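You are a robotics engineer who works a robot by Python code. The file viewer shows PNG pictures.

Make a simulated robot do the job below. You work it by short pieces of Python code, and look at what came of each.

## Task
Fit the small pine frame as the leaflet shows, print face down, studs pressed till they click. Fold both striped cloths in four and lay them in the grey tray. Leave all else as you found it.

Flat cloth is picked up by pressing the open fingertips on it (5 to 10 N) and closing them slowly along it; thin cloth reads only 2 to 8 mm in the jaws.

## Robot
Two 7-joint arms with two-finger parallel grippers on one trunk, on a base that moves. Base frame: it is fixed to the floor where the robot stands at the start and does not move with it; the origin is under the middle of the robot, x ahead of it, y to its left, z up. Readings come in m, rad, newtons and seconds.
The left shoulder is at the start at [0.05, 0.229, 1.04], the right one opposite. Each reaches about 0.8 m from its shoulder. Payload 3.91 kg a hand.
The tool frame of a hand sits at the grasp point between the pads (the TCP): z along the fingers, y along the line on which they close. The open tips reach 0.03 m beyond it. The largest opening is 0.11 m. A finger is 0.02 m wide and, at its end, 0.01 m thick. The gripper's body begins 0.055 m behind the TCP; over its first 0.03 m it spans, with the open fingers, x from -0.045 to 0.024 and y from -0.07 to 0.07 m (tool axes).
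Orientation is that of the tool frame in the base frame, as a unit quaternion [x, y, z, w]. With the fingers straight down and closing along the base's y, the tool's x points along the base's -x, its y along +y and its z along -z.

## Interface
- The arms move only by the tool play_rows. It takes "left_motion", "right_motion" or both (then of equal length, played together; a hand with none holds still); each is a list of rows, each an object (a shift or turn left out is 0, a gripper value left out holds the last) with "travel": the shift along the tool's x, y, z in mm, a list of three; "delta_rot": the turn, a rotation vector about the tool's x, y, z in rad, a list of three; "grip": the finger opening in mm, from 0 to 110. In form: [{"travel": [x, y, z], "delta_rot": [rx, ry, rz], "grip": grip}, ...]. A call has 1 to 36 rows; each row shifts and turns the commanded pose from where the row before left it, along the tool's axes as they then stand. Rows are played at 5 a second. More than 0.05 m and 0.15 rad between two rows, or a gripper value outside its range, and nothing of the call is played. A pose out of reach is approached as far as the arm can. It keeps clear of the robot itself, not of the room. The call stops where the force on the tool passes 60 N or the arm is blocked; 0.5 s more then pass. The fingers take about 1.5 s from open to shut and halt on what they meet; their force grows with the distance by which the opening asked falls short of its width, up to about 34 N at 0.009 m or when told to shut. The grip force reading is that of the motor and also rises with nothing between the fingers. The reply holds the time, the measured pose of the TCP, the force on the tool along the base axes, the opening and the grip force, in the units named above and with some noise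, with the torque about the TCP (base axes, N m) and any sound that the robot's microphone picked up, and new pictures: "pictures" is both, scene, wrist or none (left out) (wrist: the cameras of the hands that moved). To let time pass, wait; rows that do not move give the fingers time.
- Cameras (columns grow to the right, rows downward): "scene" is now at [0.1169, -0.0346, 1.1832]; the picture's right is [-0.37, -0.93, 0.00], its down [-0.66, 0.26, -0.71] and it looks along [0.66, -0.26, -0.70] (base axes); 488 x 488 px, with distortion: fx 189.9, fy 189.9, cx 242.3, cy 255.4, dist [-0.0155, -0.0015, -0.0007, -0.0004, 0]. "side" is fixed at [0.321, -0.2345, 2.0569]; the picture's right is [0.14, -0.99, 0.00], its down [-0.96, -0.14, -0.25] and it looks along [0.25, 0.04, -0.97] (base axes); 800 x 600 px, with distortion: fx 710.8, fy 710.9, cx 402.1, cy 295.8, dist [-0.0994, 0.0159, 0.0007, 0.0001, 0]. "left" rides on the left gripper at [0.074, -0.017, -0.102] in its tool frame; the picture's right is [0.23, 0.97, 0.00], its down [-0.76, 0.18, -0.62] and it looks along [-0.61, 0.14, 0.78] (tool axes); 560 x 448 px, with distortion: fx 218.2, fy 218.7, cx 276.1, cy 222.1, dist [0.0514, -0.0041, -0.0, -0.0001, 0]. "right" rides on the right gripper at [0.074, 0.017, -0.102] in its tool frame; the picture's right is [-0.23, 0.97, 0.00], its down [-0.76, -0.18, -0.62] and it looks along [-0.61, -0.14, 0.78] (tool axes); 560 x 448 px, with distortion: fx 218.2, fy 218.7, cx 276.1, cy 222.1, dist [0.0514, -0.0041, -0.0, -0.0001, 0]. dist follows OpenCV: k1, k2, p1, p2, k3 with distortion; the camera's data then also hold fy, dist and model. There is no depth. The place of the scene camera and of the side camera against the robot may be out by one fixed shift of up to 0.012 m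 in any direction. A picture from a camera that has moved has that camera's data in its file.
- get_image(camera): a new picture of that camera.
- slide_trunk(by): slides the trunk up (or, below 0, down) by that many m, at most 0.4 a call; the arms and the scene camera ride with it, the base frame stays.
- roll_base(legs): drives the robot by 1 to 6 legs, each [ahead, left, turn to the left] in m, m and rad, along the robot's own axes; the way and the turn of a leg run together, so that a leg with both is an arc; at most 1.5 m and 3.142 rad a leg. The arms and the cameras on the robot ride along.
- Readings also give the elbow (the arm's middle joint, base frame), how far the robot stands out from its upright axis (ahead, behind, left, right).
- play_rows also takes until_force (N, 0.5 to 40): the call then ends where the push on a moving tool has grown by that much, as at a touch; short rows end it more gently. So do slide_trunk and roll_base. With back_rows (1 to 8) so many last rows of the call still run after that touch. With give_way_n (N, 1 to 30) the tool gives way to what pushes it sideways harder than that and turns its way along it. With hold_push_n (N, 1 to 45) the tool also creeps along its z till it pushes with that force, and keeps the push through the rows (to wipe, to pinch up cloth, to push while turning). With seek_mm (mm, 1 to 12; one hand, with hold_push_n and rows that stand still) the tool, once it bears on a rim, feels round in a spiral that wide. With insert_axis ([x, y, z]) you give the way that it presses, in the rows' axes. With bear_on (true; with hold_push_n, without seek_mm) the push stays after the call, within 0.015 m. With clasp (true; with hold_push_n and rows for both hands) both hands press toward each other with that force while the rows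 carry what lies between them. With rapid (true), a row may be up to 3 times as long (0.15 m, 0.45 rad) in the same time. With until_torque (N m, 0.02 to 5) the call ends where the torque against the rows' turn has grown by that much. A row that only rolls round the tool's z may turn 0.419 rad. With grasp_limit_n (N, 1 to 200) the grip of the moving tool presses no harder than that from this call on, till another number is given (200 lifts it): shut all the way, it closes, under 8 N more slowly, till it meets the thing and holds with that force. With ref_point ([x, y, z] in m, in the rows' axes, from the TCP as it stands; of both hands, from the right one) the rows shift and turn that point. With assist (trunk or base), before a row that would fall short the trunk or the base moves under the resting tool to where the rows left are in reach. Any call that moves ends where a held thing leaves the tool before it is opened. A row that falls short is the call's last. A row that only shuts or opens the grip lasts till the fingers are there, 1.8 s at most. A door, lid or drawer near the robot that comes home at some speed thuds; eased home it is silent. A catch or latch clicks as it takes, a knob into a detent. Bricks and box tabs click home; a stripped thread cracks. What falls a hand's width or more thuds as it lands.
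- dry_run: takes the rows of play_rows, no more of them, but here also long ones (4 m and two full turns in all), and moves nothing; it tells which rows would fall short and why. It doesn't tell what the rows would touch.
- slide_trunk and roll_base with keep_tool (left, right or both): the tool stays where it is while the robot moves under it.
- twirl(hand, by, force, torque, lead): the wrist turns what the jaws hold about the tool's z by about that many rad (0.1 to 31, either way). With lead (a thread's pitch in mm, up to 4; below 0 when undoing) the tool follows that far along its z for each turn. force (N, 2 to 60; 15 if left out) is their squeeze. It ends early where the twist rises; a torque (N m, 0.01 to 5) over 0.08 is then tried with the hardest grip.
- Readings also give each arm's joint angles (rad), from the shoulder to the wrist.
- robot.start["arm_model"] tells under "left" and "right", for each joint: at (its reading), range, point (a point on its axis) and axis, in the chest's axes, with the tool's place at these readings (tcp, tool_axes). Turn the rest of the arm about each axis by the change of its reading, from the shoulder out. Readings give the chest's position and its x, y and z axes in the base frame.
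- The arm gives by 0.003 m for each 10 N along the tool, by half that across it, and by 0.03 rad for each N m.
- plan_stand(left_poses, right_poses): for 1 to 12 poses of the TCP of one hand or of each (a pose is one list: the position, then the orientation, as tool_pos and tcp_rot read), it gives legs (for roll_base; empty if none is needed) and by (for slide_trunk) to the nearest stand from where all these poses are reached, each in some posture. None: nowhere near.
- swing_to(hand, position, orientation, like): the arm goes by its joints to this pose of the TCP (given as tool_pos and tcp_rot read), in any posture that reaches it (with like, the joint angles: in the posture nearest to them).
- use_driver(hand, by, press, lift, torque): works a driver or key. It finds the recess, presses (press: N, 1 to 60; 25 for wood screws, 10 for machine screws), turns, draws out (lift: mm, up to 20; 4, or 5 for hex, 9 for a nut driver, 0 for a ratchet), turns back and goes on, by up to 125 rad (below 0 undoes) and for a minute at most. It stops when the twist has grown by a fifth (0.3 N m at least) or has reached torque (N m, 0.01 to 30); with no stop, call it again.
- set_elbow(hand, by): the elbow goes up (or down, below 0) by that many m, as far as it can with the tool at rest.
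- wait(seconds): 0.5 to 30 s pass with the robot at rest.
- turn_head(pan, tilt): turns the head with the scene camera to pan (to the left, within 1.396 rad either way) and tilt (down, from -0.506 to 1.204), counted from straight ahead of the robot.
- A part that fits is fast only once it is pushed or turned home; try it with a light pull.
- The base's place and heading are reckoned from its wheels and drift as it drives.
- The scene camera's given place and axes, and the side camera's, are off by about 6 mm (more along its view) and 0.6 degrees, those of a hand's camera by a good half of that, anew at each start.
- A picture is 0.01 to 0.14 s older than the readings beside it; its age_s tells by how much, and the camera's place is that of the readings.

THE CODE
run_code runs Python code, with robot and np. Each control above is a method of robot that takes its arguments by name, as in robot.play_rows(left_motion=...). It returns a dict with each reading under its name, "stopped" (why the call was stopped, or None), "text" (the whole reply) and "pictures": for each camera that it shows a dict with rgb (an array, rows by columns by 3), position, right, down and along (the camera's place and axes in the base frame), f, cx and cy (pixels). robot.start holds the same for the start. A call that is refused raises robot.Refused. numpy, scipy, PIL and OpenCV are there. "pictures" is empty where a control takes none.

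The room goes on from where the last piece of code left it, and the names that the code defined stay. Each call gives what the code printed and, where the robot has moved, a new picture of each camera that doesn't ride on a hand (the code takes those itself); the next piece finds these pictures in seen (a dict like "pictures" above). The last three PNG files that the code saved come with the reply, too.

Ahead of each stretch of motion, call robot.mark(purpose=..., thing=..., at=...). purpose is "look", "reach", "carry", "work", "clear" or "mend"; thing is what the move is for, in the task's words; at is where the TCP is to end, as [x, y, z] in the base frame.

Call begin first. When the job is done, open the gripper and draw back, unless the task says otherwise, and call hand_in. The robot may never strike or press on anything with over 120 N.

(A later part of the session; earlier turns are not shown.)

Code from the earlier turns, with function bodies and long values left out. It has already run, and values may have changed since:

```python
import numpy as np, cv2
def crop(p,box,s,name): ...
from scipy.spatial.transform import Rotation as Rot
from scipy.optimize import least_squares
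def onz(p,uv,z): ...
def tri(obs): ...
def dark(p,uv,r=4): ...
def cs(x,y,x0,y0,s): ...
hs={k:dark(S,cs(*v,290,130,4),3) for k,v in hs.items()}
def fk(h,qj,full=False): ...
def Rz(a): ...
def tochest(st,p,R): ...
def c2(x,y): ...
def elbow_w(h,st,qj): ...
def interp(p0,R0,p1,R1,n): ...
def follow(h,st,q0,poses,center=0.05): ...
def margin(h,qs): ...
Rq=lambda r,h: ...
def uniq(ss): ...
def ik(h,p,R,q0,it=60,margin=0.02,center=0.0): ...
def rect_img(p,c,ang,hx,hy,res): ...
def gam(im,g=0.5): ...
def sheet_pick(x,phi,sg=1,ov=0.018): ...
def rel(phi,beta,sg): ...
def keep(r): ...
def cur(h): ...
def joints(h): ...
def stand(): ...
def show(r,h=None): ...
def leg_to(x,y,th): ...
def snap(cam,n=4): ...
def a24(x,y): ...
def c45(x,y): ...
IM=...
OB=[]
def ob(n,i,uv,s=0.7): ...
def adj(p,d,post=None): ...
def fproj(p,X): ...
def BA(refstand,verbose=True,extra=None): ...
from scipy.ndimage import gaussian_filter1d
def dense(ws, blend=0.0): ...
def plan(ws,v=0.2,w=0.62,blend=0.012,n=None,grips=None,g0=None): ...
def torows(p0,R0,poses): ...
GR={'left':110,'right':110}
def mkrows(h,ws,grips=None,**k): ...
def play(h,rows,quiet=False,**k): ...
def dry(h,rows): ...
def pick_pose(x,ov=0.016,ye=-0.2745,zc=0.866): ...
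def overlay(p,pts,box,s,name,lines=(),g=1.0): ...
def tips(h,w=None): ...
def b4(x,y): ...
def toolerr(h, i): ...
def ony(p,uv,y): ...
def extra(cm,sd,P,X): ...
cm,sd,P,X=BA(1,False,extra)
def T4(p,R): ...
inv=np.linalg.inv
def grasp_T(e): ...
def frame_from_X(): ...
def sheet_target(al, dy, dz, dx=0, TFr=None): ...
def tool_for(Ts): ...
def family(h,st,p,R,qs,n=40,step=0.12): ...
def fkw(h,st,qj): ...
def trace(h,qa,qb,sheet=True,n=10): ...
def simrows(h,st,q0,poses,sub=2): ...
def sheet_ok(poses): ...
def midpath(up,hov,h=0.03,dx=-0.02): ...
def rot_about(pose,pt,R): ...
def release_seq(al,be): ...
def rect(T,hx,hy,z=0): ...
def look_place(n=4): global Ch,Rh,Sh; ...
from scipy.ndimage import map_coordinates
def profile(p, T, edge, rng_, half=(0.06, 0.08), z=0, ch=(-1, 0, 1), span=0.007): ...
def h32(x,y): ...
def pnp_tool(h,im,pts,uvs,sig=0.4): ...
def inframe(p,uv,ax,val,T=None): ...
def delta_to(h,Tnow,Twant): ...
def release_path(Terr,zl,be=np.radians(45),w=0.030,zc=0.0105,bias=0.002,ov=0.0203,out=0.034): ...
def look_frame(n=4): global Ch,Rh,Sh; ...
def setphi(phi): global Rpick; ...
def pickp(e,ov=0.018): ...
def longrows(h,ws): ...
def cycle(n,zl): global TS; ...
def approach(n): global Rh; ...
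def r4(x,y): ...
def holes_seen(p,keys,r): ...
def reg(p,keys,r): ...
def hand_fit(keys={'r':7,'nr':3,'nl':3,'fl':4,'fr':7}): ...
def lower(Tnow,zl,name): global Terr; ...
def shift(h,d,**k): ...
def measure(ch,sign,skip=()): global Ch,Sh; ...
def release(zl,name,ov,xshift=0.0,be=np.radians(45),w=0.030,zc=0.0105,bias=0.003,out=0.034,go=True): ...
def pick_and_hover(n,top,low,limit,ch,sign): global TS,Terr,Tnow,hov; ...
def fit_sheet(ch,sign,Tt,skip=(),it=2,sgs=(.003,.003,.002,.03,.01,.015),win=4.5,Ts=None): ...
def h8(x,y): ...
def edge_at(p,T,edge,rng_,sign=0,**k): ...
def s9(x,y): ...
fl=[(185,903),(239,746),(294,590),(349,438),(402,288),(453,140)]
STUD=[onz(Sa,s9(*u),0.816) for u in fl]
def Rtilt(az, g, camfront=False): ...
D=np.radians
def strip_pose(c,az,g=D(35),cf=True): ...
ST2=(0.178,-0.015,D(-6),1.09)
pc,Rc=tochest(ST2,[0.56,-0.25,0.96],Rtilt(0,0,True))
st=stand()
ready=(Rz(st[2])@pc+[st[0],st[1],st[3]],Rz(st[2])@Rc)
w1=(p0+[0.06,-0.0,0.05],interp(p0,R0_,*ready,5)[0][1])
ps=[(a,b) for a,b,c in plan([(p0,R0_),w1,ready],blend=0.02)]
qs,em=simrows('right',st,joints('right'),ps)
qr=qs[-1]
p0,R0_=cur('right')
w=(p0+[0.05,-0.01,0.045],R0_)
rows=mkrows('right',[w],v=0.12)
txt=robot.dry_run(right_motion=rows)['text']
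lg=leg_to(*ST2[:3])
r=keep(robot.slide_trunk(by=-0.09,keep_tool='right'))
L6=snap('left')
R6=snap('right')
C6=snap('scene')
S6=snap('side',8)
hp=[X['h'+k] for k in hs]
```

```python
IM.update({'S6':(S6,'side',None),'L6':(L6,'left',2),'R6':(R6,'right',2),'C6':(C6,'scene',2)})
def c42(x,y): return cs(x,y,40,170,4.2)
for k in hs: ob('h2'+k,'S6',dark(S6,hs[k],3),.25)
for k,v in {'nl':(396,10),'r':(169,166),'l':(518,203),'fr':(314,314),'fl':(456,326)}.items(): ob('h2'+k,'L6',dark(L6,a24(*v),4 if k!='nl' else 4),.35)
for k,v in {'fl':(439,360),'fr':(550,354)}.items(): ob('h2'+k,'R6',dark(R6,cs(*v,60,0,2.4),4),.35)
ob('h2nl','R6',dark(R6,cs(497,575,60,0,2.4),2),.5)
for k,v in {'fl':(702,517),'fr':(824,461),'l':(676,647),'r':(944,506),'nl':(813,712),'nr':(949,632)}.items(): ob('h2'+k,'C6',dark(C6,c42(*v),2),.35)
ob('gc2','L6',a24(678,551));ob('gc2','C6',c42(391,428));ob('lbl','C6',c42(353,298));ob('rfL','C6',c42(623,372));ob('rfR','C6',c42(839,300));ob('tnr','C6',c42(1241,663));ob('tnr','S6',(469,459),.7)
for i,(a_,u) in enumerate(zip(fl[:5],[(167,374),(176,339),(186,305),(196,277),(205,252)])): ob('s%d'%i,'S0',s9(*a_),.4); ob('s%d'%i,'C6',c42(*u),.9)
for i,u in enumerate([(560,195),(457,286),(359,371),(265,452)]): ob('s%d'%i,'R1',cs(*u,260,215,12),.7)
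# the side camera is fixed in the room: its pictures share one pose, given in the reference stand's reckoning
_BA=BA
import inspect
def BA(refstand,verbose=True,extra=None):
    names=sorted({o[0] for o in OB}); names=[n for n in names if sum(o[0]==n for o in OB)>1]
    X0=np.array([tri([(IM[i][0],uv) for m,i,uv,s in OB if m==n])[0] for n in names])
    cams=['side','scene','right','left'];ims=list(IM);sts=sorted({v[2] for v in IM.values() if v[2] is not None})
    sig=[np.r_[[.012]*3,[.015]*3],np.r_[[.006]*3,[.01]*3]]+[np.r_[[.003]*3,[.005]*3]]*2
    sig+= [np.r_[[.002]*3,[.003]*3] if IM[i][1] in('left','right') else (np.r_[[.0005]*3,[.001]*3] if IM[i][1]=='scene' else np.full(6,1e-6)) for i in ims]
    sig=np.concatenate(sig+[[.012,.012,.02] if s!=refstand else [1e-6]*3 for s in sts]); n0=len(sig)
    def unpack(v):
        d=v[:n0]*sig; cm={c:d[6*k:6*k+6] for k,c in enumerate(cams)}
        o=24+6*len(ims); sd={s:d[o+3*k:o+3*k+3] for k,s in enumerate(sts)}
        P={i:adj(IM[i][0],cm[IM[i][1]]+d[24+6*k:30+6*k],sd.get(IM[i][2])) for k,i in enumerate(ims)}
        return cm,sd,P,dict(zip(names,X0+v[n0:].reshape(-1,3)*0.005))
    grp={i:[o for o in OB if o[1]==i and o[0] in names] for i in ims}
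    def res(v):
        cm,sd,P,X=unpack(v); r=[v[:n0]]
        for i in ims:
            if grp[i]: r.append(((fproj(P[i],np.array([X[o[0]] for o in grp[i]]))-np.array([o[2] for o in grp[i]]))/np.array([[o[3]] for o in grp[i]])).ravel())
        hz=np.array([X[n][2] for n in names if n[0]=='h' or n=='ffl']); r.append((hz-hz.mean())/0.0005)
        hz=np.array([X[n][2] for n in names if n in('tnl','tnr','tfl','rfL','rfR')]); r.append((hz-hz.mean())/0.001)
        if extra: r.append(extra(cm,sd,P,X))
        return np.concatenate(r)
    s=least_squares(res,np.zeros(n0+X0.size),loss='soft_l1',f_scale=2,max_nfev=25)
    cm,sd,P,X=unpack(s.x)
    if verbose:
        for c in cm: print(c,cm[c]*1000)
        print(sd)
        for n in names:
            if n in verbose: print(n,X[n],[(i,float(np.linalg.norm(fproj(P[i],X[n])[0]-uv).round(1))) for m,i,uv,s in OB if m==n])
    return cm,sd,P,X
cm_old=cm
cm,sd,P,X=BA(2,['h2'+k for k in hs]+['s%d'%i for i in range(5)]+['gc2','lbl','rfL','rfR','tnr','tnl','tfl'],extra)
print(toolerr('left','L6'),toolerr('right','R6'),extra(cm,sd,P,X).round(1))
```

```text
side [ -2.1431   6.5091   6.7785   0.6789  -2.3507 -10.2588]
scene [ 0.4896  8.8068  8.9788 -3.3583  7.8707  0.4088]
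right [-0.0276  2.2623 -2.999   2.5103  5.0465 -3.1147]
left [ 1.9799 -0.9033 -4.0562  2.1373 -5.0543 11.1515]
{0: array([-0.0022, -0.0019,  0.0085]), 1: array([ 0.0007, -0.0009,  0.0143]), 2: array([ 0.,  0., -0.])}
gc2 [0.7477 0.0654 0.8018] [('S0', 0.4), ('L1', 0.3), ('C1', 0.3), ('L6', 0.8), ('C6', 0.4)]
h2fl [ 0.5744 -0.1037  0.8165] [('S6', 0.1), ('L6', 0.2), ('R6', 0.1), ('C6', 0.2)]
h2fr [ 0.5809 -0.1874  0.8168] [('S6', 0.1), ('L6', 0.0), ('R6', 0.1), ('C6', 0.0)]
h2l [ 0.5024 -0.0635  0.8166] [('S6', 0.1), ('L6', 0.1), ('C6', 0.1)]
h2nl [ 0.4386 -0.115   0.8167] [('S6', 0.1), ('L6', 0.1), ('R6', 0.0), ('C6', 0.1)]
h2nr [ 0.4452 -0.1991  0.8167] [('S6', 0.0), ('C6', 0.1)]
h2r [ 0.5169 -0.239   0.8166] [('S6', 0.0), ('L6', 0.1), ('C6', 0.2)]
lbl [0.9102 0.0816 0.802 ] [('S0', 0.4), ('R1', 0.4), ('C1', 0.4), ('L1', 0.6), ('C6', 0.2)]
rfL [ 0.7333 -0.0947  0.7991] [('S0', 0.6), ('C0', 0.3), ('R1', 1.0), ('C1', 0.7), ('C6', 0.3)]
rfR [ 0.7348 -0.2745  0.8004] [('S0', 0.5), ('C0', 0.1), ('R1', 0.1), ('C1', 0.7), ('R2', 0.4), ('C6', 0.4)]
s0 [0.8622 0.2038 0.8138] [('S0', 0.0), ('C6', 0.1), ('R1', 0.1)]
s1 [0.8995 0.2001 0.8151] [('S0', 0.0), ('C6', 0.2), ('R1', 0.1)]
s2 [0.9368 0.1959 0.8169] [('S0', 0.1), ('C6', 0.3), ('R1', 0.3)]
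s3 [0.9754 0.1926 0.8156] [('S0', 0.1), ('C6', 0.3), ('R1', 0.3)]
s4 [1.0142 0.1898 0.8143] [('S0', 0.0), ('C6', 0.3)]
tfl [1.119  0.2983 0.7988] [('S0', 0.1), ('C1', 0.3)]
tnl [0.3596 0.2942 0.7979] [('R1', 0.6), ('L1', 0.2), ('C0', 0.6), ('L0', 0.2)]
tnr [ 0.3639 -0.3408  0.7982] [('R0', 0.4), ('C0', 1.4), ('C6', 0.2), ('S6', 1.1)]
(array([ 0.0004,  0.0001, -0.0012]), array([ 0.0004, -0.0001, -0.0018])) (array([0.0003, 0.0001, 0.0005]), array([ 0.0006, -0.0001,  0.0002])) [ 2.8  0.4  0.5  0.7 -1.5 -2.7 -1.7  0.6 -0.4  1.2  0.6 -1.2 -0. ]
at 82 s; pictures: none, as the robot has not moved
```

```python
ZT=0.799;ZF=0.8167
Sa=adj(S6,cm['side'])
STUD=[onz(Sa,s9(*u),0.815) for u in fl]; print(np.array(STUD))
azs=np.arctan2(*(STUD[5]-STUD[0])[[1,0]]); us=np.array([np.cos(azs),np.sin(azs),0])
gc=STUD[0]+us*0.083; gc[2]=ZT+0.002
def strip_pose(c,az,g=D(35),cf=True):
    # c: where the lowest corner of the fingertips is to be
    R=Rtilt(az,g,cf); sx=-1 if cf else 1
    return np.array(c)-R@[sx*0.01,0,0.03],R
pk=strip_pose(gc,azs); pre=(pk[0]+[-0.025,0,0.05],pk[1]); print(pk[0],pre[0])
p0,R0_=cur('left')
def yawpath(p0,R0,p1,R1,yaw,n=6,lift=0):
    # turn by yaw about the vertical, and the rest of the way evenly
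    rv=Rot.from_matrix(Rz(-yaw)@R1@R0.T).as_rotvec()
    return [(p0+(p1-p0)*t+[0,0,lift*np.sin(np.pi*t)],Rz(yaw*t)@Rot.from_rotvec(rv*t).as_matrix()@R0) for t in np.linspace(0,1,n+1)[1:]]
wl=yawpath(p0,R0_,*pre,np.pi-0.02,6,0.04)
rowsL=mkrows('left',wl,grips=list(np.linspace(100,52,6)),w=0.72,blend=0.02); N=len(rowsL)
wr=[(np.array([0.57,-0.27,0.935]),Rtilt(0,0,True))]
rowsR=mkrows('right',wr,grips=[26],n=N)
print(N,robot.dry_run(left_motion=rowsL,right_motion=rowsR)['text'])
qs,em=simrows('left',stand(),joints('left'),sum([interp(*a,*b,5) for a,b in zip([cur('left')]+wl,wl+[pk])],[]));print(em,qs[-6].round(2),qs[-1].round(2),elbow_w('left',stand(),qs[-1]))
```

```text
[[0.8617 0.2034 0.815 ]
 [0.8995 0.2002 0.815 ]
 [0.9378 0.1968 0.815 ]
 [0.9757 0.1931 0.815 ]
 [1.0138 0.1897 0.815 ]
 [1.0519 0.1867 0.815 ]]
[0.9354 0.1969 0.8313] [0.9104 0.1969 0.8813]
24 every row is in reach
3.825972460810265e-05 [ 1.62  0.52 -1.91  0.95 -1.66  0.79  0.54] [ 1.47  0.37 -1.85  0.62 -1.56  0.72  0.34] [array([0.5443, 0.2783, 1.0602]), array([0.8269, 0.2065, 0.987 ])]
at 82 s; pictures: scene, side
```

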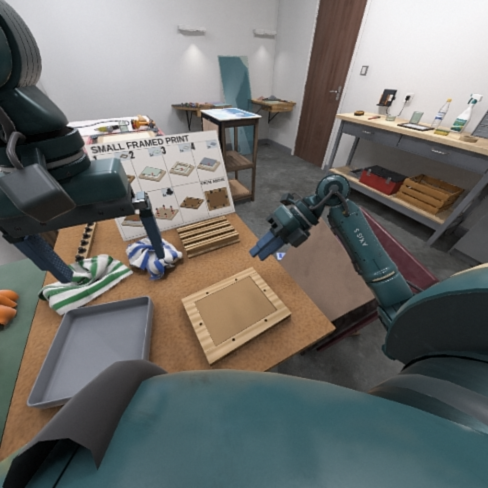

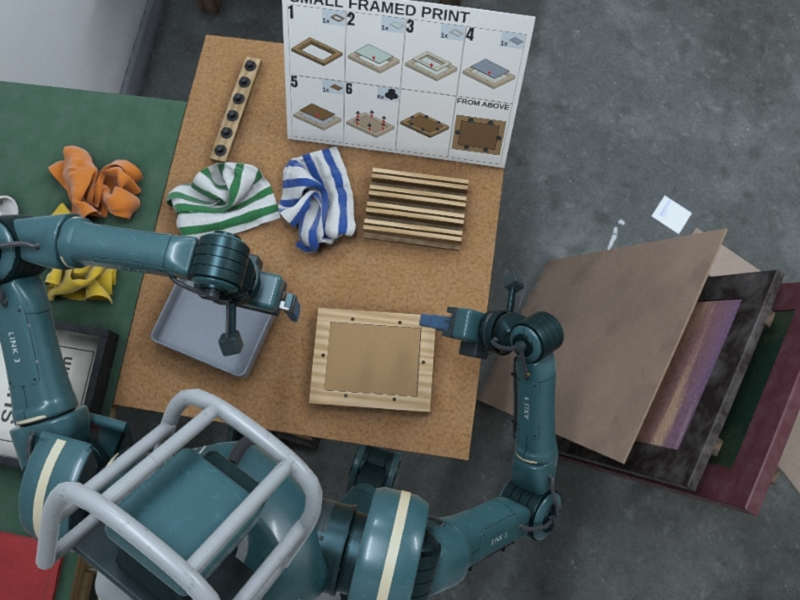

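```python
def play2(rl,rr,quiet=False,**k):
    for i in range(0,len(rl),36):
        r=keep(robot.play_rows(left_motion=rl[i:i+36],right_motion=rr[i:i+36],**k))
        for h,rows in(('left',rl),('right',rr)):
            for row in rows[i:i+36]:
                if 'grip' in row: GR[h]=row['grip']
        if r['stopped']: break
    if not quiet: show(r); print('  elbows',r['left_elbow'],r['right_elbow'],'chest z',r['chest position'][2])
    return r
robot.mark(purpose='reach',thing='strip of studs',at=[float(a) for a in pk[0]])
r=play2(rowsL,rowsR)
L7=snap('left',3)
Tstrip=T4(STUD[0]+us*0.095+[0,0,-0.003],Rz(azs-np.pi/2))
overlay(adj(L7,cm['left']),STUD+tips('left'),(130,0,430,280),4,'a.png',rect(Tstrip,.016,.113),g=0.8)
```

```text
t 87.6 stopped: None
  left pos [0.9101 0.1972 0.881 ] z [ 0.572 -0.054 -0.818] F [-0.1, -0.6, 2.0] T [0.08, 0.14, 0.04] w 0.0516 gf 0.0 q [ 1.61  0.52 -1.89  0.95 -1.68  0.79  0.54]
  right pos [ 0.5705 -0.27    0.9346] z [-0.     0.002 -1.   ] F [-0.3, 0.2, -0.3] T [-0.02, -0.04, 0.0] w 0.0268 gf 0.1 q [ 1.26  0.9  -1.09  2.   -1.66  1.86  0.96]
  > left joints allow a turn about the tool's z of: [3.491, -2.443]
  > right joints allow a turn about the tool's z of: [1.92, -3.84]
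  elbows [0.5319, 0.3241, 1.0989] [0.3891, -0.494, 1.041] chest z 1.0962
at 88 s; pictures: scene, side, a.png
```

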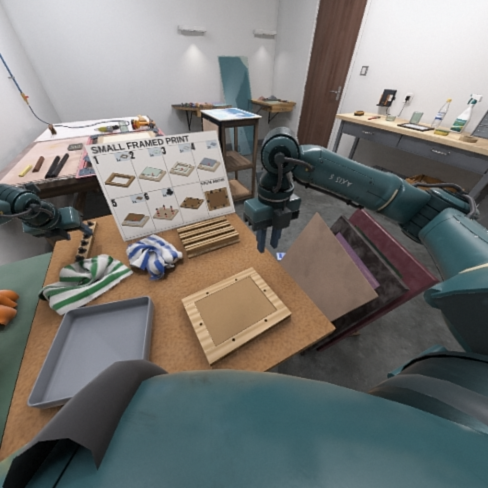

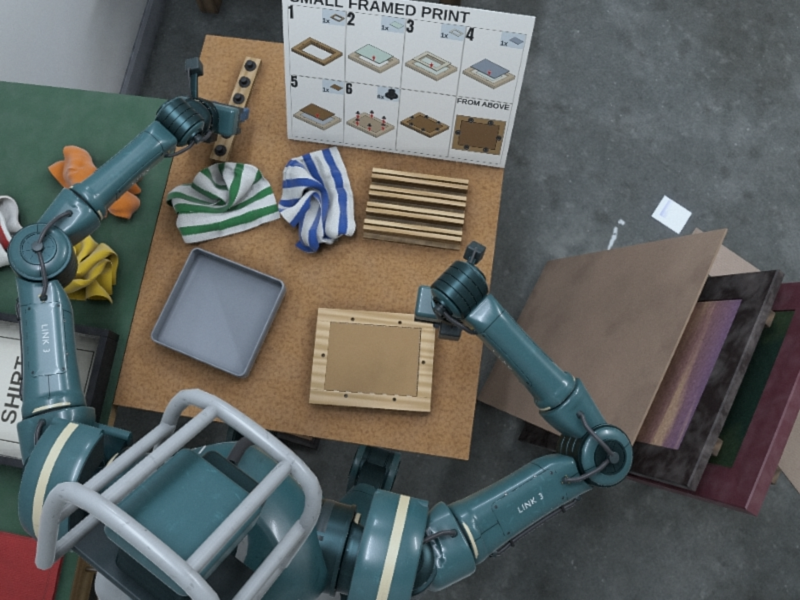

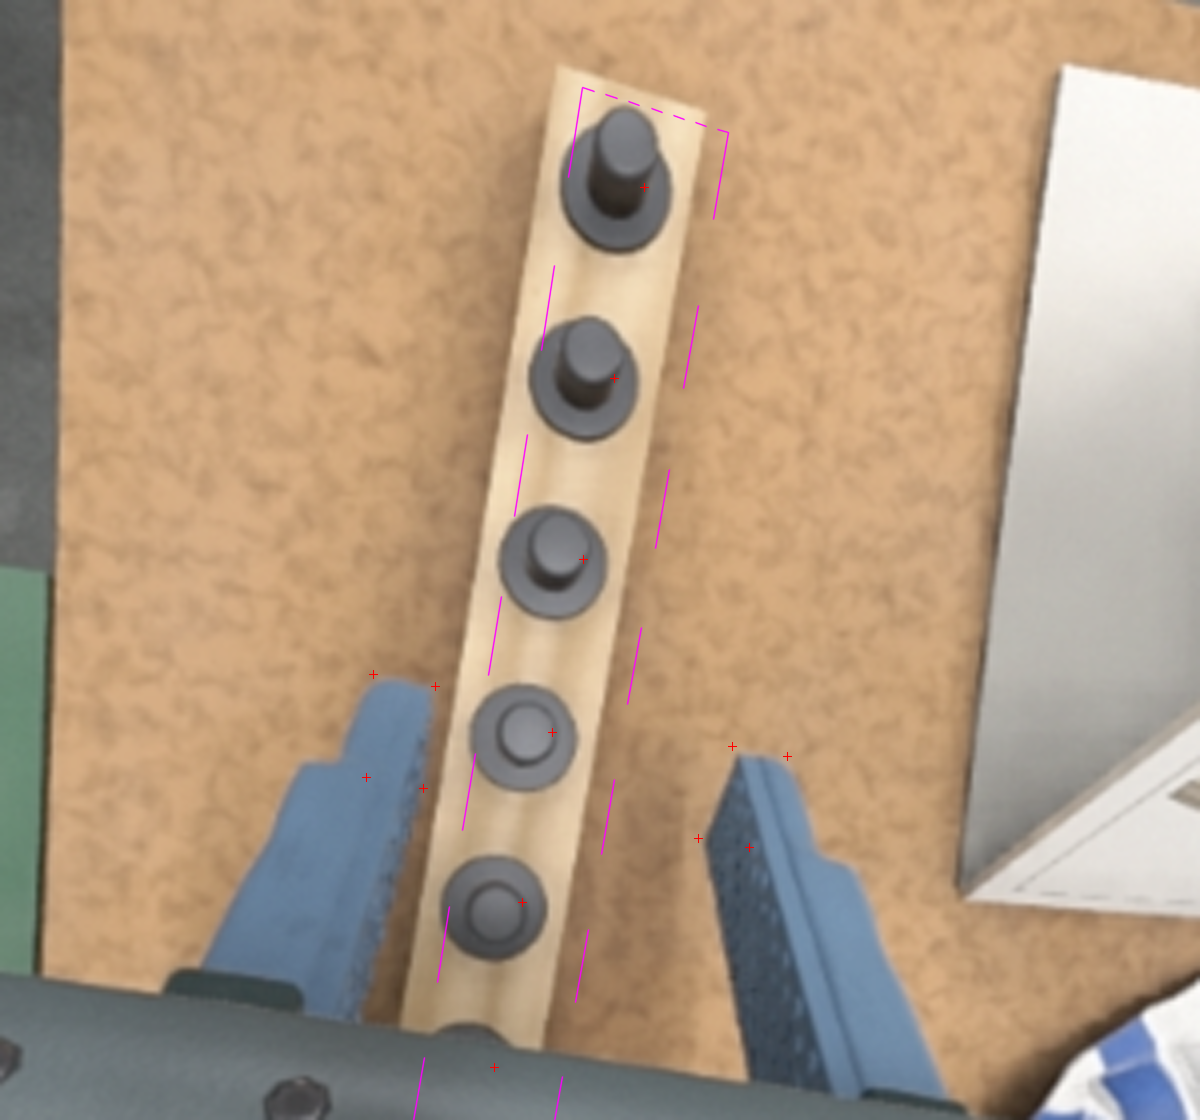

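```python
a=adj(L7,cm['left']); fu=[(494,907),(524,737),(553,562),(584,379),(616,186)]
for z in (0.812,0.815,0.818):
    q_=np.array([onz(a,r4(*u),z) for u in fu]); print(z,np.linalg.norm(np.diff(q_,axis=0),axis=1).round(4),q_[0],q_[-1])
zs=0.815*1; q_=np.array([onz(a,r4(*u),zs) for u in fu]); sp=np.linalg.norm(q_[-1]-q_[0])/4
zs=a['position'][2]-(a['position'][2]-zs)*0.038/sp; q_=np.array([onz(a,r4(*u),zs) for u in fu]); print('flange z',zs)
azL=np.arctan2(*(q_[-1]-q_[0])[[1,0]]); uL=np.array([np.cos(azL),np.sin(azL),0]); print(np.degrees(azL))
print('width',[onz(a,r4(*u),zs-0.003) for u in[(558,65),(708,112)]])
gc=q_[1]+uL*0.005; gc[2]=zs-0.016+0.003; print(gc)
pk=strip_pose(gc,azL); STRIP_HOME=pk
assert abs(zs-0.815)<0.005
r=play('left',mkrows('left',[(pk[0]+[-0.008,0,0.025],pk[1]),pk],v=0.06,blend=0.006),until_force=5)
r=play('left',[{'grip':0}],grasp_limit_n=30)
L8=snap('left',2); crop(gam(L8['rgb'],.8),(130,0,430,280),4,'a.png')
```

```text
0.812 [0.0389 0.0389 0.0391 0.0392] [0.8977 0.2064 0.812 ] [1.053  0.1924 0.812 ]
0.815 [0.0383 0.0383 0.0385 0.0386] [0.8979 0.2065 0.815 ] [1.051  0.1927 0.815 ]
0.818 [0.0377 0.0377 0.0379 0.038 ] [0.8982 0.2066 0.818 ] [1.0489 0.193  0.818 ]
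flange z 0.8171277861893007
-5.153042773048914
width [array([1.0716, 0.2066, 0.8141]), array([1.0688, 0.1744, 0.8141])]
[0.9408 0.2025 0.8041]
t 90.3 stopped: None
  left pos [0.9323 0.2031 0.8343] z [ 0.573 -0.053 -0.818] F [-0.3, 0.0, 1.9] T [0.02, 0.12, 0.01] w 0.0516 gf 0.1 q [ 1.47  0.4  -1.83  0.67 -1.6   0.73  0.36]
  > left joints allow a turn about the tool's z of: [3.316, -2.618]
t 91.3 stopped: None
  left pos [0.9318 0.2042 0.8342] z [ 0.572 -0.053 -0.818] F [0.0, -0.4, 2.1] T [0.07, 0.18, 0.04] w 0.0315 gf 29.9 q [ 1.47  0.41 -1.83  0.67 -1.6   0.72  0.35]
  > left joints allow a turn about the tool's z of: [3.316, -2.618]
at 91 s; pictures: scene, side, a.png
```

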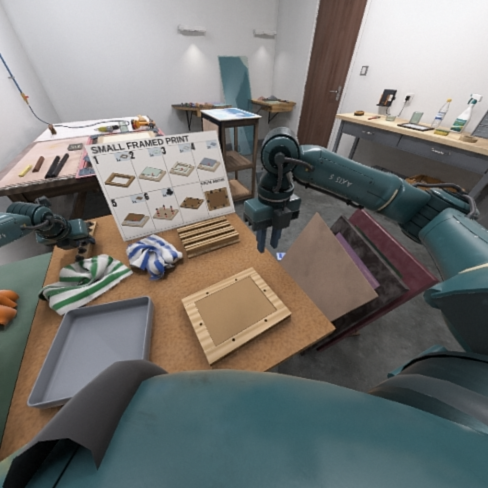

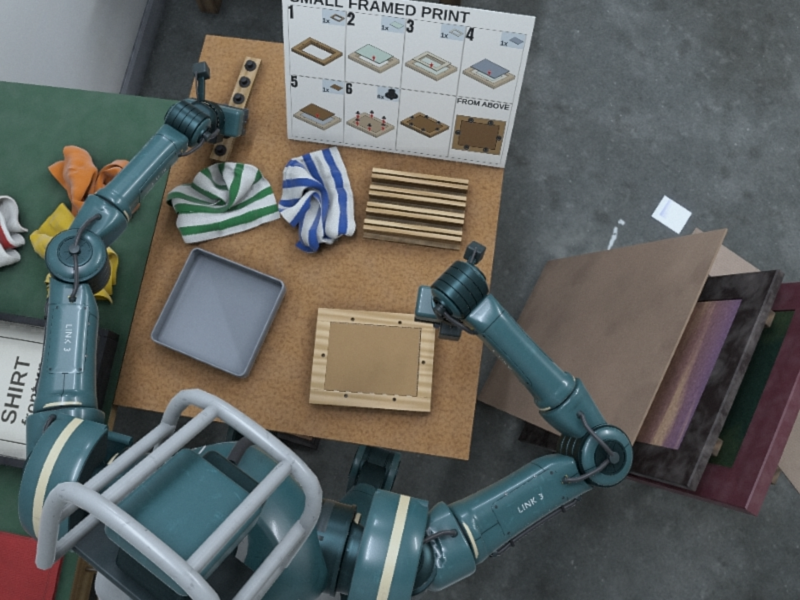

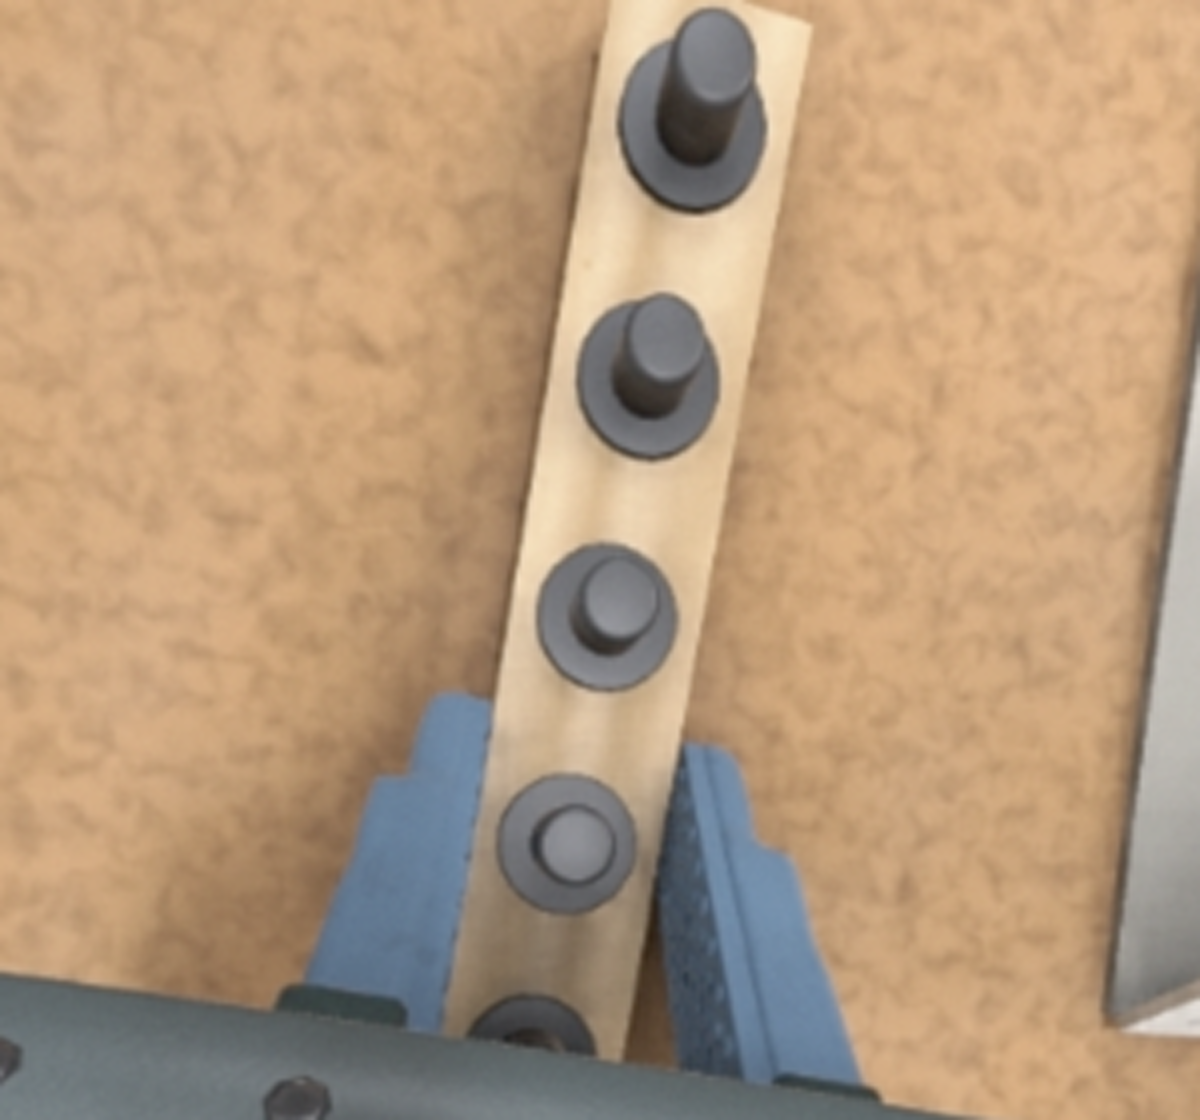

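```python
p0,R0_=cur('left'); STRIP_HOME=(p0.copy(),R0_.copy())
robot.mark(purpose='carry',thing='strip of studs',at=[0.662,-0.10,0.835])
rows=torows(p0,R0_,[(p0+[0,0,dz],R0_,None) for dz in (0.002,0.005,0.009)])
r=play('left',rows,until_force=6)
L9=snap('left',2); crop(gam(L9['rgb'],.8),(130,0,430,280),3,'a.png')
```

```text
t 92.4 stopped: None
  left pos [0.9318 0.2042 0.8433] z [ 0.573 -0.053 -0.818] F [0.0, -0.3, 1.3] T [0.06, 0.18, 0.03] w 0.0315 gf 29.3 q [ 1.49  0.42 -1.83  0.69 -1.6   0.74  0.36]
  > left joints allow a turn about the tool's z of: [3.316, -2.618]
at 92 s; pictures: scene, side, a.png
```

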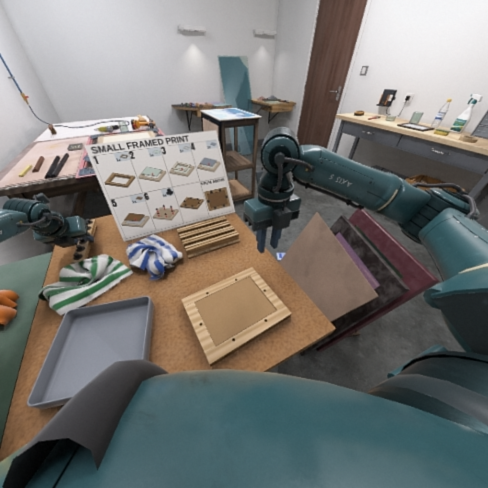

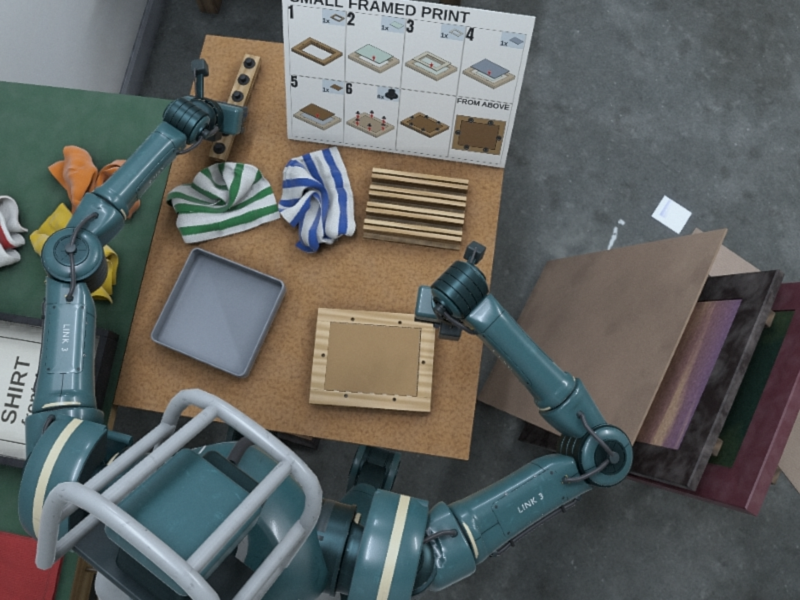

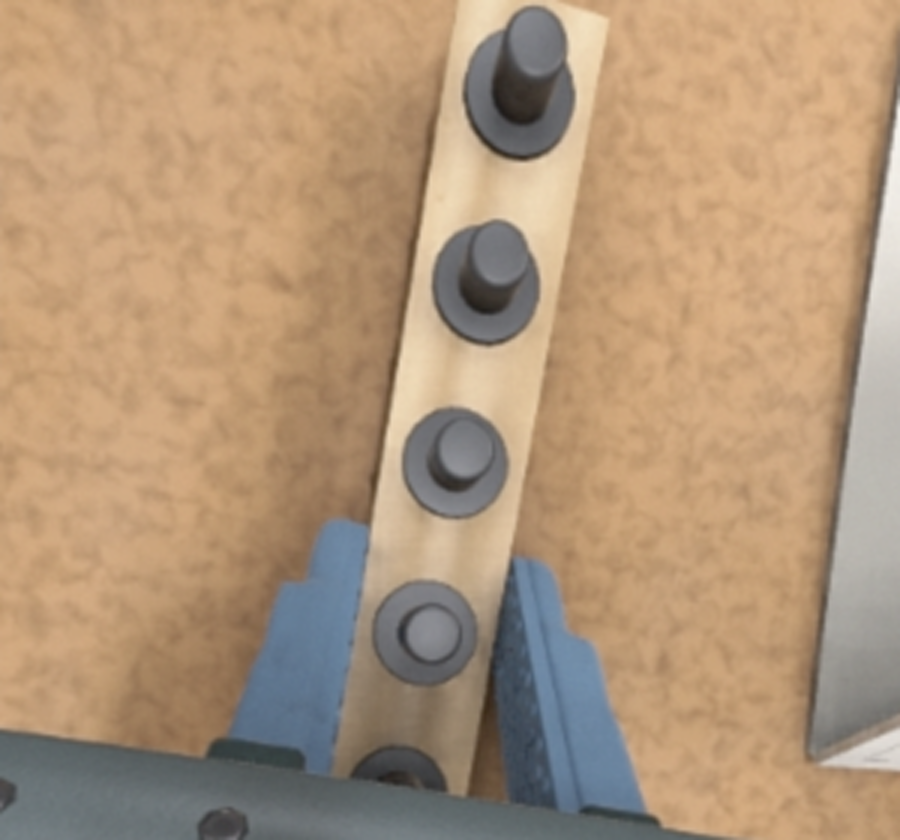

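```python
pH,RH=STRIP_HOME
yaw=D(-87)-azL
pl=(np.array([0.652,-0.118,pH[2]]),Rz(yaw)@RH)
ws=[(pH+[-0.005,0,0.08],RH),(np.array([0.80,0.16,0.925]),Rz(yaw*0.25)@RH),(np.array([0.69,0.0,0.915]),Rz(yaw*0.75)@RH),(pl[0]+[0,0.005,0.05],pl[1]),(pl[0]+[0,0,0.010],pl[1])]
rows=mkrows('left',ws,v=[0.12,0.18,0.18,0.15,0.08],w=0.55,blend=0.015)
txt=robot.dry_run(left_motion=rows)['text'];print(len(rows),txt); assert 'every row' in txt
Ts_=inv(T4(pH,RH))@T4([gc[0]+0.014,gc[1],0.80],Rz(azL))
for p,R,g in plan([cur('left')]+ws,v=[0.12,0.18,0.18,0.15,0.08],w=0.55,blend=0.015)[::2]: print((T4(p,R)@Ts_@[0.115,0,0,1])[:3].round(3),(T4(p,R)@Ts_@[-0.115,0,0,1])[:3].round(3))
robot.mark(purpose='carry',thing='strip of studs',at=[float(a) for a in pl[0]])
r=play('left',rows)
p0,R0_=cur('left')
r=play('left',torows(p0,R0_,[(p0+[0,0,-dz],R0_,None) for dz in (0.004,0.007,0.009,0.011,0.013,0.015)]),until_force=3)
```

```text
21 every row is in reach
[1.069 0.192 0.816] [0.84  0.213 0.816]
[1.065 0.192 0.86 ] [0.836 0.213 0.86 ]
[1.014 0.157 0.884] [0.789 0.208 0.884]
[0.938 0.107 0.89 ] [0.728 0.201 0.89 ]
[0.882 0.036 0.888] [0.697 0.173 0.888]
[ 0.828 -0.035  0.885] [0.677 0.138 0.885]
[ 0.77  -0.102  0.882] [0.66  0.1   0.882]
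[ 0.72  -0.166  0.871] [0.652 0.054 0.871]
[ 0.678 -0.226  0.856] [0.649 0.002 0.856]
[ 0.66  -0.253  0.828] [ 0.648 -0.024  0.828]
[ 0.66  -0.256  0.81 ] [ 0.648 -0.026  0.81 ]
t 97.1 stopped: None
  left pos [ 0.6523 -0.1193  0.8431] z [ 0.035 -0.571 -0.82 ] F [0.5, -0.1, -0.1] T [0.09, 0.07, -0.04] w 0.0315 gf 29.9 q [ 1.52  0.32 -1.8   1.53 -1.43  0.73 -0.31]
  > left joints allow a turn about the tool's z of: [2.618, -4.363]
t 98.9 stopped: stopped in row 6 (left hand): the force on the tool changed by as much as was asked; the commanded pose now lies on the row's line, as far along as the tool got
  left pos [ 0.6531 -0.1193  0.8323] z [ 0.034 -0.57  -0.821] F [0.2, -0.1, 1.1] T [0.08, 0.06, -0.03] w 0.0315 gf 29.9 q [ 1.5   0.32 -1.81  1.52 -1.44  0.72 -0.32]
  > left joints allow a turn about the tool's z of: [2.618, -4.363]
  > stopped in row 6 (left hand): the force on the tool changed by as much as was asked; the commanded pose now lies on the row's line, as far along as the tool got
at 99 s; pictures: scene, side
```

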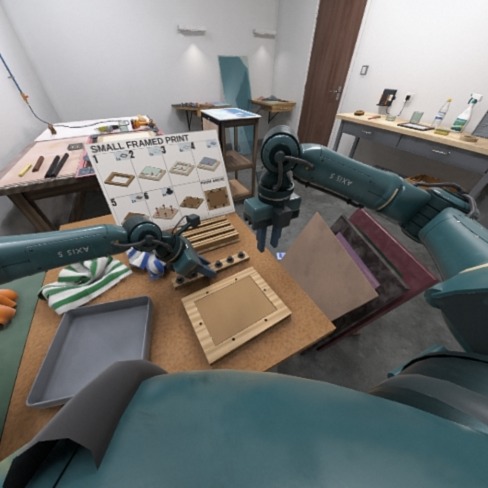

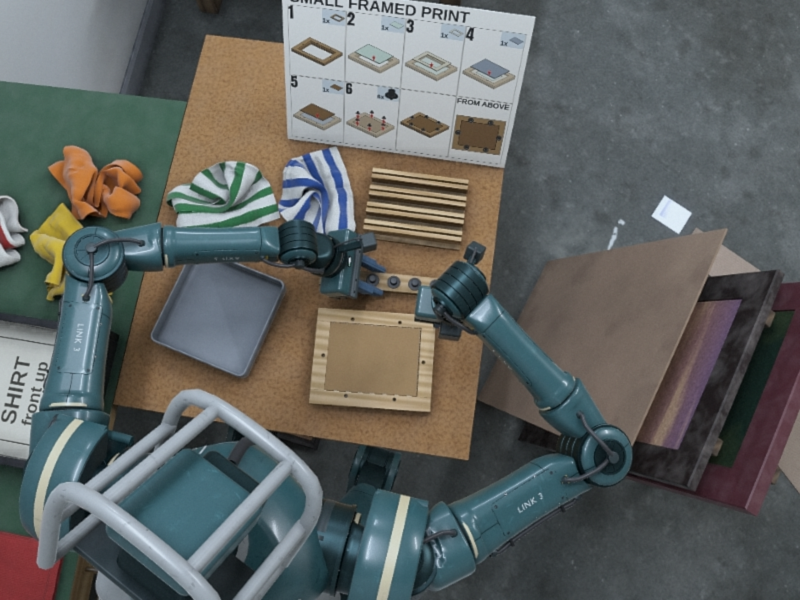

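```python
STRIP_NEAR=cur('left')
robot.mark(purpose='clear',thing='strip of studs',at=[0.64,0.10,0.95])
r=play('left',[{'grip':52}],quiet=True)
pN,RN=STRIP_NEAR
Tn_=T4(pN,RN)@inv(T4(pH,RH))
SN=[(Tn_@np.r_[q_[0]+uL*0.038*(i-1),1])[:3] for i in range(6)]; print(np.array(SN))
wl=[(pN+[0,0.025,0.055],RN),(np.array([0.64,0.10,0.95]),RN)]
rowsL=mkrows('left',wl,v=[0.12,0.2],blend=0.015); N=len(rowsL)
RV=Rtilt(0,0,True)
robot.mark(purpose='reach',thing='stud 1',at=[float(SN[5][0]),float(SN[5][1]),0.85])
rowsR=mkrows('right',[(np.array([SN[5][0]-0.002,SN[5][1],0.878]),RV)],n=N)
r=play2(rowsL,rowsR)
R7=snap('right',3)
overlay(adj(R7,cm['right']),SN+tips('right')+[X['h2'+k] for k in hs],(130,0,430,280),4,'a.png',g=0.8)
```

```text
[[ 0.6482 -0.0476  0.8155]
 [ 0.6504 -0.0856  0.8154]
 [ 0.6527 -0.1235  0.8152]
 [ 0.6549 -0.1614  0.815 ]
 [ 0.6572 -0.1993  0.8149]
 [ 0.6594 -0.2373  0.8147]]
t 101.9 stopped: None
  left pos [0.6411 0.1005 0.95  ] z [ 0.031 -0.574 -0.818] F [0.7, -0.8, 0.4] T [0.11, 0.07, -0.05] w 0.0525 gf 0.0 q [ 1.67  1.   -1.66  1.88 -1.16  1.05 -0.66]
  right pos [ 0.6579 -0.2369  0.8774] z [-0.002 -0.002 -1.   ] F [-0.3, 0.0, 0.0] T [0.0, -0.04, 0.0] w 0.0268 gf 0.1 q [ 1.29  0.66 -1.25  1.61 -1.79  1.73  0.83]
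  > left joints allow a turn about the tool's z of: [2.269, -4.014]
  > right joints allow a turn about the tool's z of: [2.269, -3.84]
  elbows [0.446, 0.4429, 1.1088] [0.4421, -0.4412, 1.026] chest z 1.0921
at 102 s; pictures: scene, side, a.png
```

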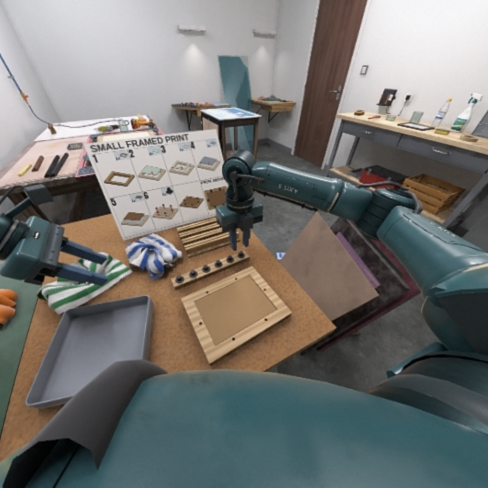

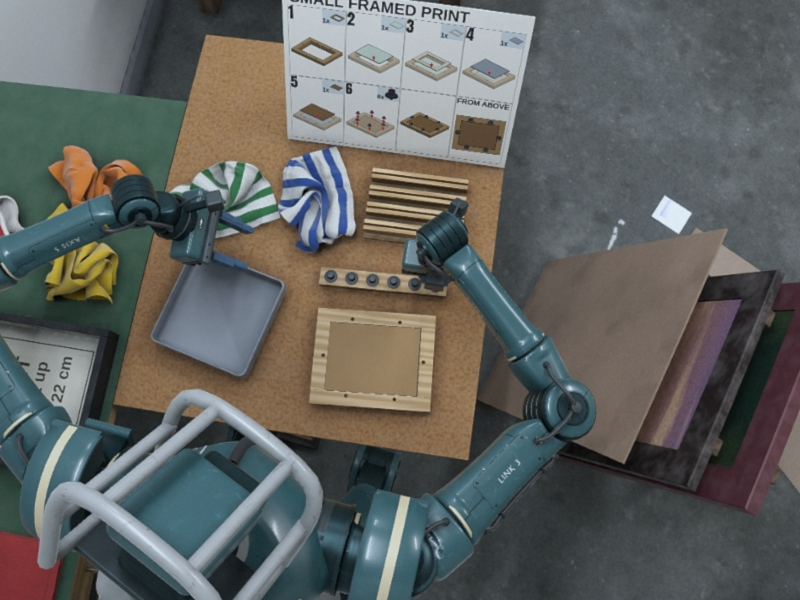

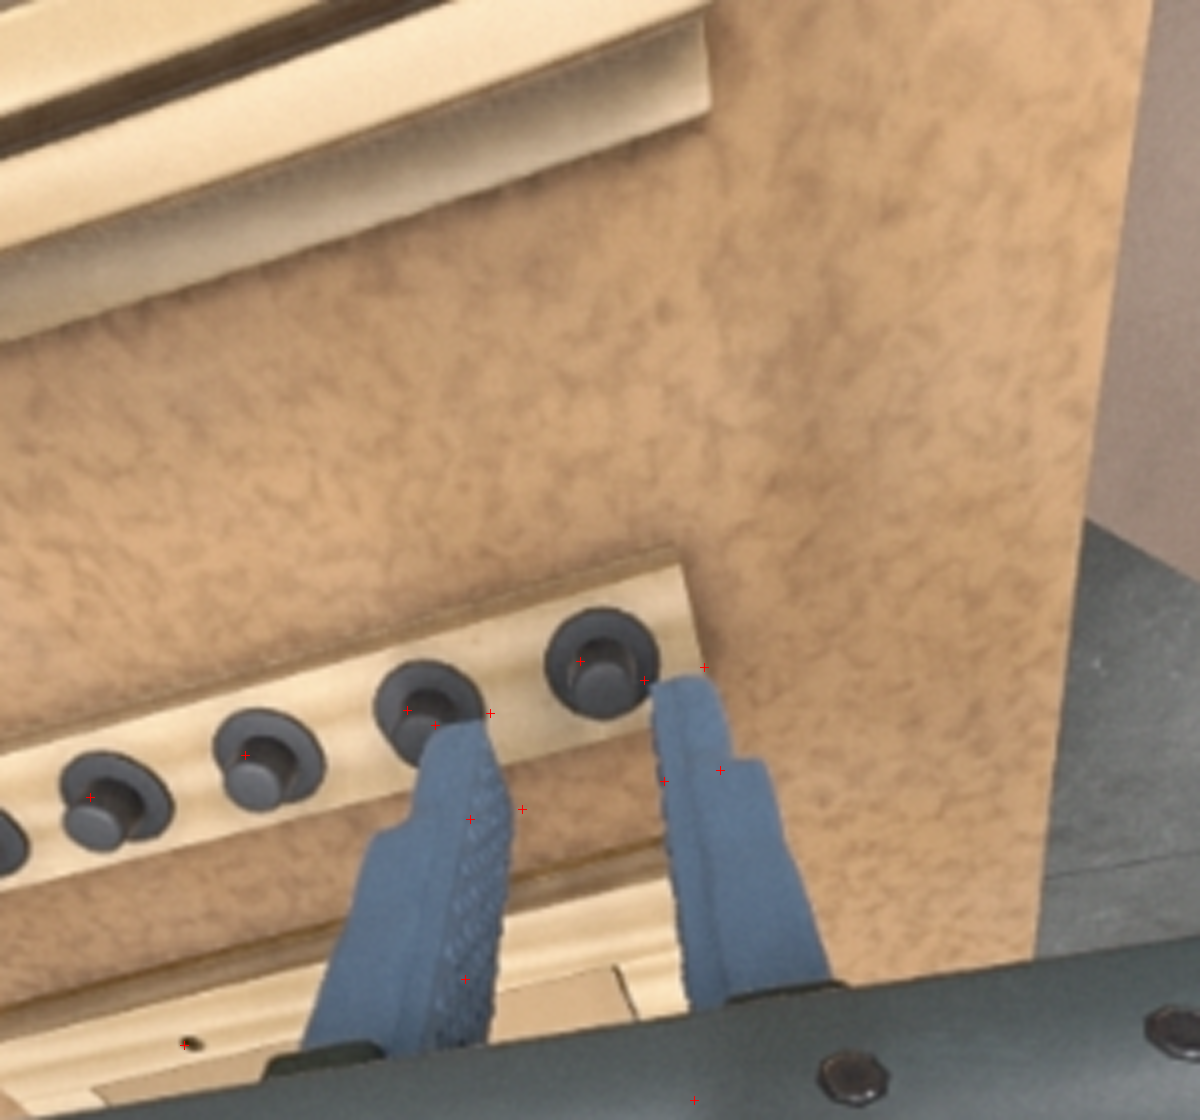

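```python
def fit_circle(p,c,r0,angs=np.linspace(0,2*np.pi,48,endpoint=False),span=0.004,sign=1,it=3,fixr=None,R=np.eye(3)):
    c=np.array(c,float); g=p['rgb'].astype(float)@[.6,.3,.1]; r=r0
    for k in range(it):
        off=np.arange(-span,span,0.00005); d=np.stack([np.cos(angs),np.sin(angs),0*angs],1)@R.T
        Pw=c+d[:,None,:]*np.maximum(r+off,0)[None,:,None]; uv=fproj(p,Pw.reshape(-1,3))
        v=map_coordinates(g,[uv[:,1],uv[:,0]],order=3).reshape(len(angs),-1); dv=gaussian_filter1d(v,6,axis=1,order=1)*sign
        i=dv.argmax(1); w=dv.max(1); w=np.clip(w/np.percentile(w,70),0,1)**2; rr=r+off[i]
        A=np.stack([np.cos(angs),np.sin(angs),np.ones_like(angs)],1)
        if fixr: s=least_squares(lambda x:w*(A[:,:2]@x+fixr*1000-rr*1000)/0.15,[0,0],loss='cauchy'); x=np.r_[s.x/1000,fixr]
        else: s=least_squares(lambda x:w*(A@x-rr*1000)/0.15,[0,0,r*1000],loss='cauchy'); x=s.x/1000
        c=c+R@[x[0],x[1],0]; r=x[2]; span=max(span*0.6,0.0015)
    return c,r,float(np.median(np.abs(s.fun))*0.15)
a=adj(R7,cm['right'])
for z in (0.812,0.815):
    cs5=[fit_circle(a,onz(a,r4(*u),z),0.012) for u in[(117,797),(269,757),(430,712),(602,663)]]
    for c in cs5: print(c)
    print(np.linalg.norm(np.diff([c[0] for c in cs5],axis=0),axis=1))
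c5=cs5[-1][0]
for zk in (0.828,0.832,0.836): print(zk,onz(a,r4(603,690),zk),onz(a,r4(256,785),zk))
```

```text
(array([ 0.6496, -0.1268,  0.812 ]), np.float64(0.012188847462481611), 0.059022205342460506)
(array([ 0.6517, -0.1647,  0.812 ]), np.float64(0.012198770757239253), 0.07662892000856567)
(array([ 0.654 , -0.2029,  0.812 ]), np.float64(0.012208429712591713), 0.05132201743131477)
(array([ 0.6564, -0.2413,  0.812 ]), np.float64(0.012179147444507253), 0.05898468570648596)
[0.038  0.0382 0.0384]
(array([ 0.651 , -0.1291,  0.815 ]), np.float64(0.011973953231883808), 0.06470024437567541)
(array([ 0.6531, -0.1663,  0.815 ]), np.float64(0.01198944706341028), 0.07295111907994058)
(array([ 0.6554, -0.2038,  0.815 ]), np.float64(0.011993618157296621), 0.051108965857423146)
(array([ 0.6577, -0.2415,  0.815 ]), np.float64(0.011968447966509834), 0.05806745544293257)
[0.0373 0.0376 0.0377]
0.828 [ 0.6585 -0.2417  0.828 ] [ 0.6539 -0.1675  0.828 ]
0.832 [ 0.6604 -0.242   0.832 ] [ 0.6559 -0.1698  0.832 ]
0.836 [ 0.6623 -0.2423  0.836 ] [ 0.6579 -0.172   0.836 ]
at 102 s; pictures: none, as the robot has not moved
```

```python
cs5=[fit_circle(a,onz(a,r4(*u),0.8128),0.012)[0] for u in[(117,797),(269,757),(430,712),(602,663)]]
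dv=(cs5[-1]-cs5[0])/3; SR=[cs5[-1]-dv*(5-i) for i in range(6)]; print(np.array(SR))
HW={k:X['h2'+k].copy() for k in hs}
g=np.array([SR[5][0],SR[5][1],0.8462])
r=play('right',mkrows('right',[(g+[0,0,0.02],RV),(g,RV)],v=0.06,blend=0.004),quiet=True)
r=play('right',[{'grip':0}],grasp_limit_n=200)
Ra_=snap('right',3)
hv=HW['r']+[0,0,0.03+0.016+0.022]
robot.mark(purpose='carry',thing='stud 1',at=[float(x) for x in HW['r']+[0,0,0.035]])
r=play('right',mkrows('right',[(g+[0,0,0.04],RV),(hv,RV)],v=[0.08,0.18],blend=0.008))
Rb_=snap('right',3); Cb_=snap('scene',4)
overlay(adj(Rb_,cm['right']),list(HW.values())+tips('right'),(190,100,370,280),6,'a.png',g=0.7)
crop(gam(Ra_['rgb'],.7),(190,100,370,280),6,'b.png')
crop(gam(Cb_['rgb'],.8),(220,230,320,330),10,'c.png')
```

```text
[[ 0.6454 -0.0515  0.8128]
 [ 0.6477 -0.0895  0.8128]
 [ 0.65   -0.1274  0.8128]
 [ 0.6522 -0.1654  0.8128]
 [ 0.6545 -0.2034  0.8128]
 [ 0.6567 -0.2413  0.8128]]
t 104.0 stopped: None
  right pos [ 0.6566 -0.2424  0.8467] z [-0.    -0.002 -1.   ] F [-0.4, 0.2, -0.2] T [-0.03, -0.05, 0.0] w 0.0108 gf 34.2 q [ 1.24  0.67 -1.27  1.61 -1.83  1.67  0.81]
  > right joints allow a turn about the tool's z of: [2.269, -3.84]
t 106.1 stopped: None
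  right pos [ 0.5166 -0.239   0.8846] z [-0.002  0.006 -1.   ] F [-0.1, 0.5, -0.3] T [-0.07, -0.02, 0.0] w 0.0108 gf 33.8 q [ 1.18  0.93 -1.2   2.21 -1.72  1.75  1.14]
  > right joints allow a turn about the tool's z of: [1.92, -4.014]
at 106 s; pictures: scene, side, a.png, b.png, c.png
```

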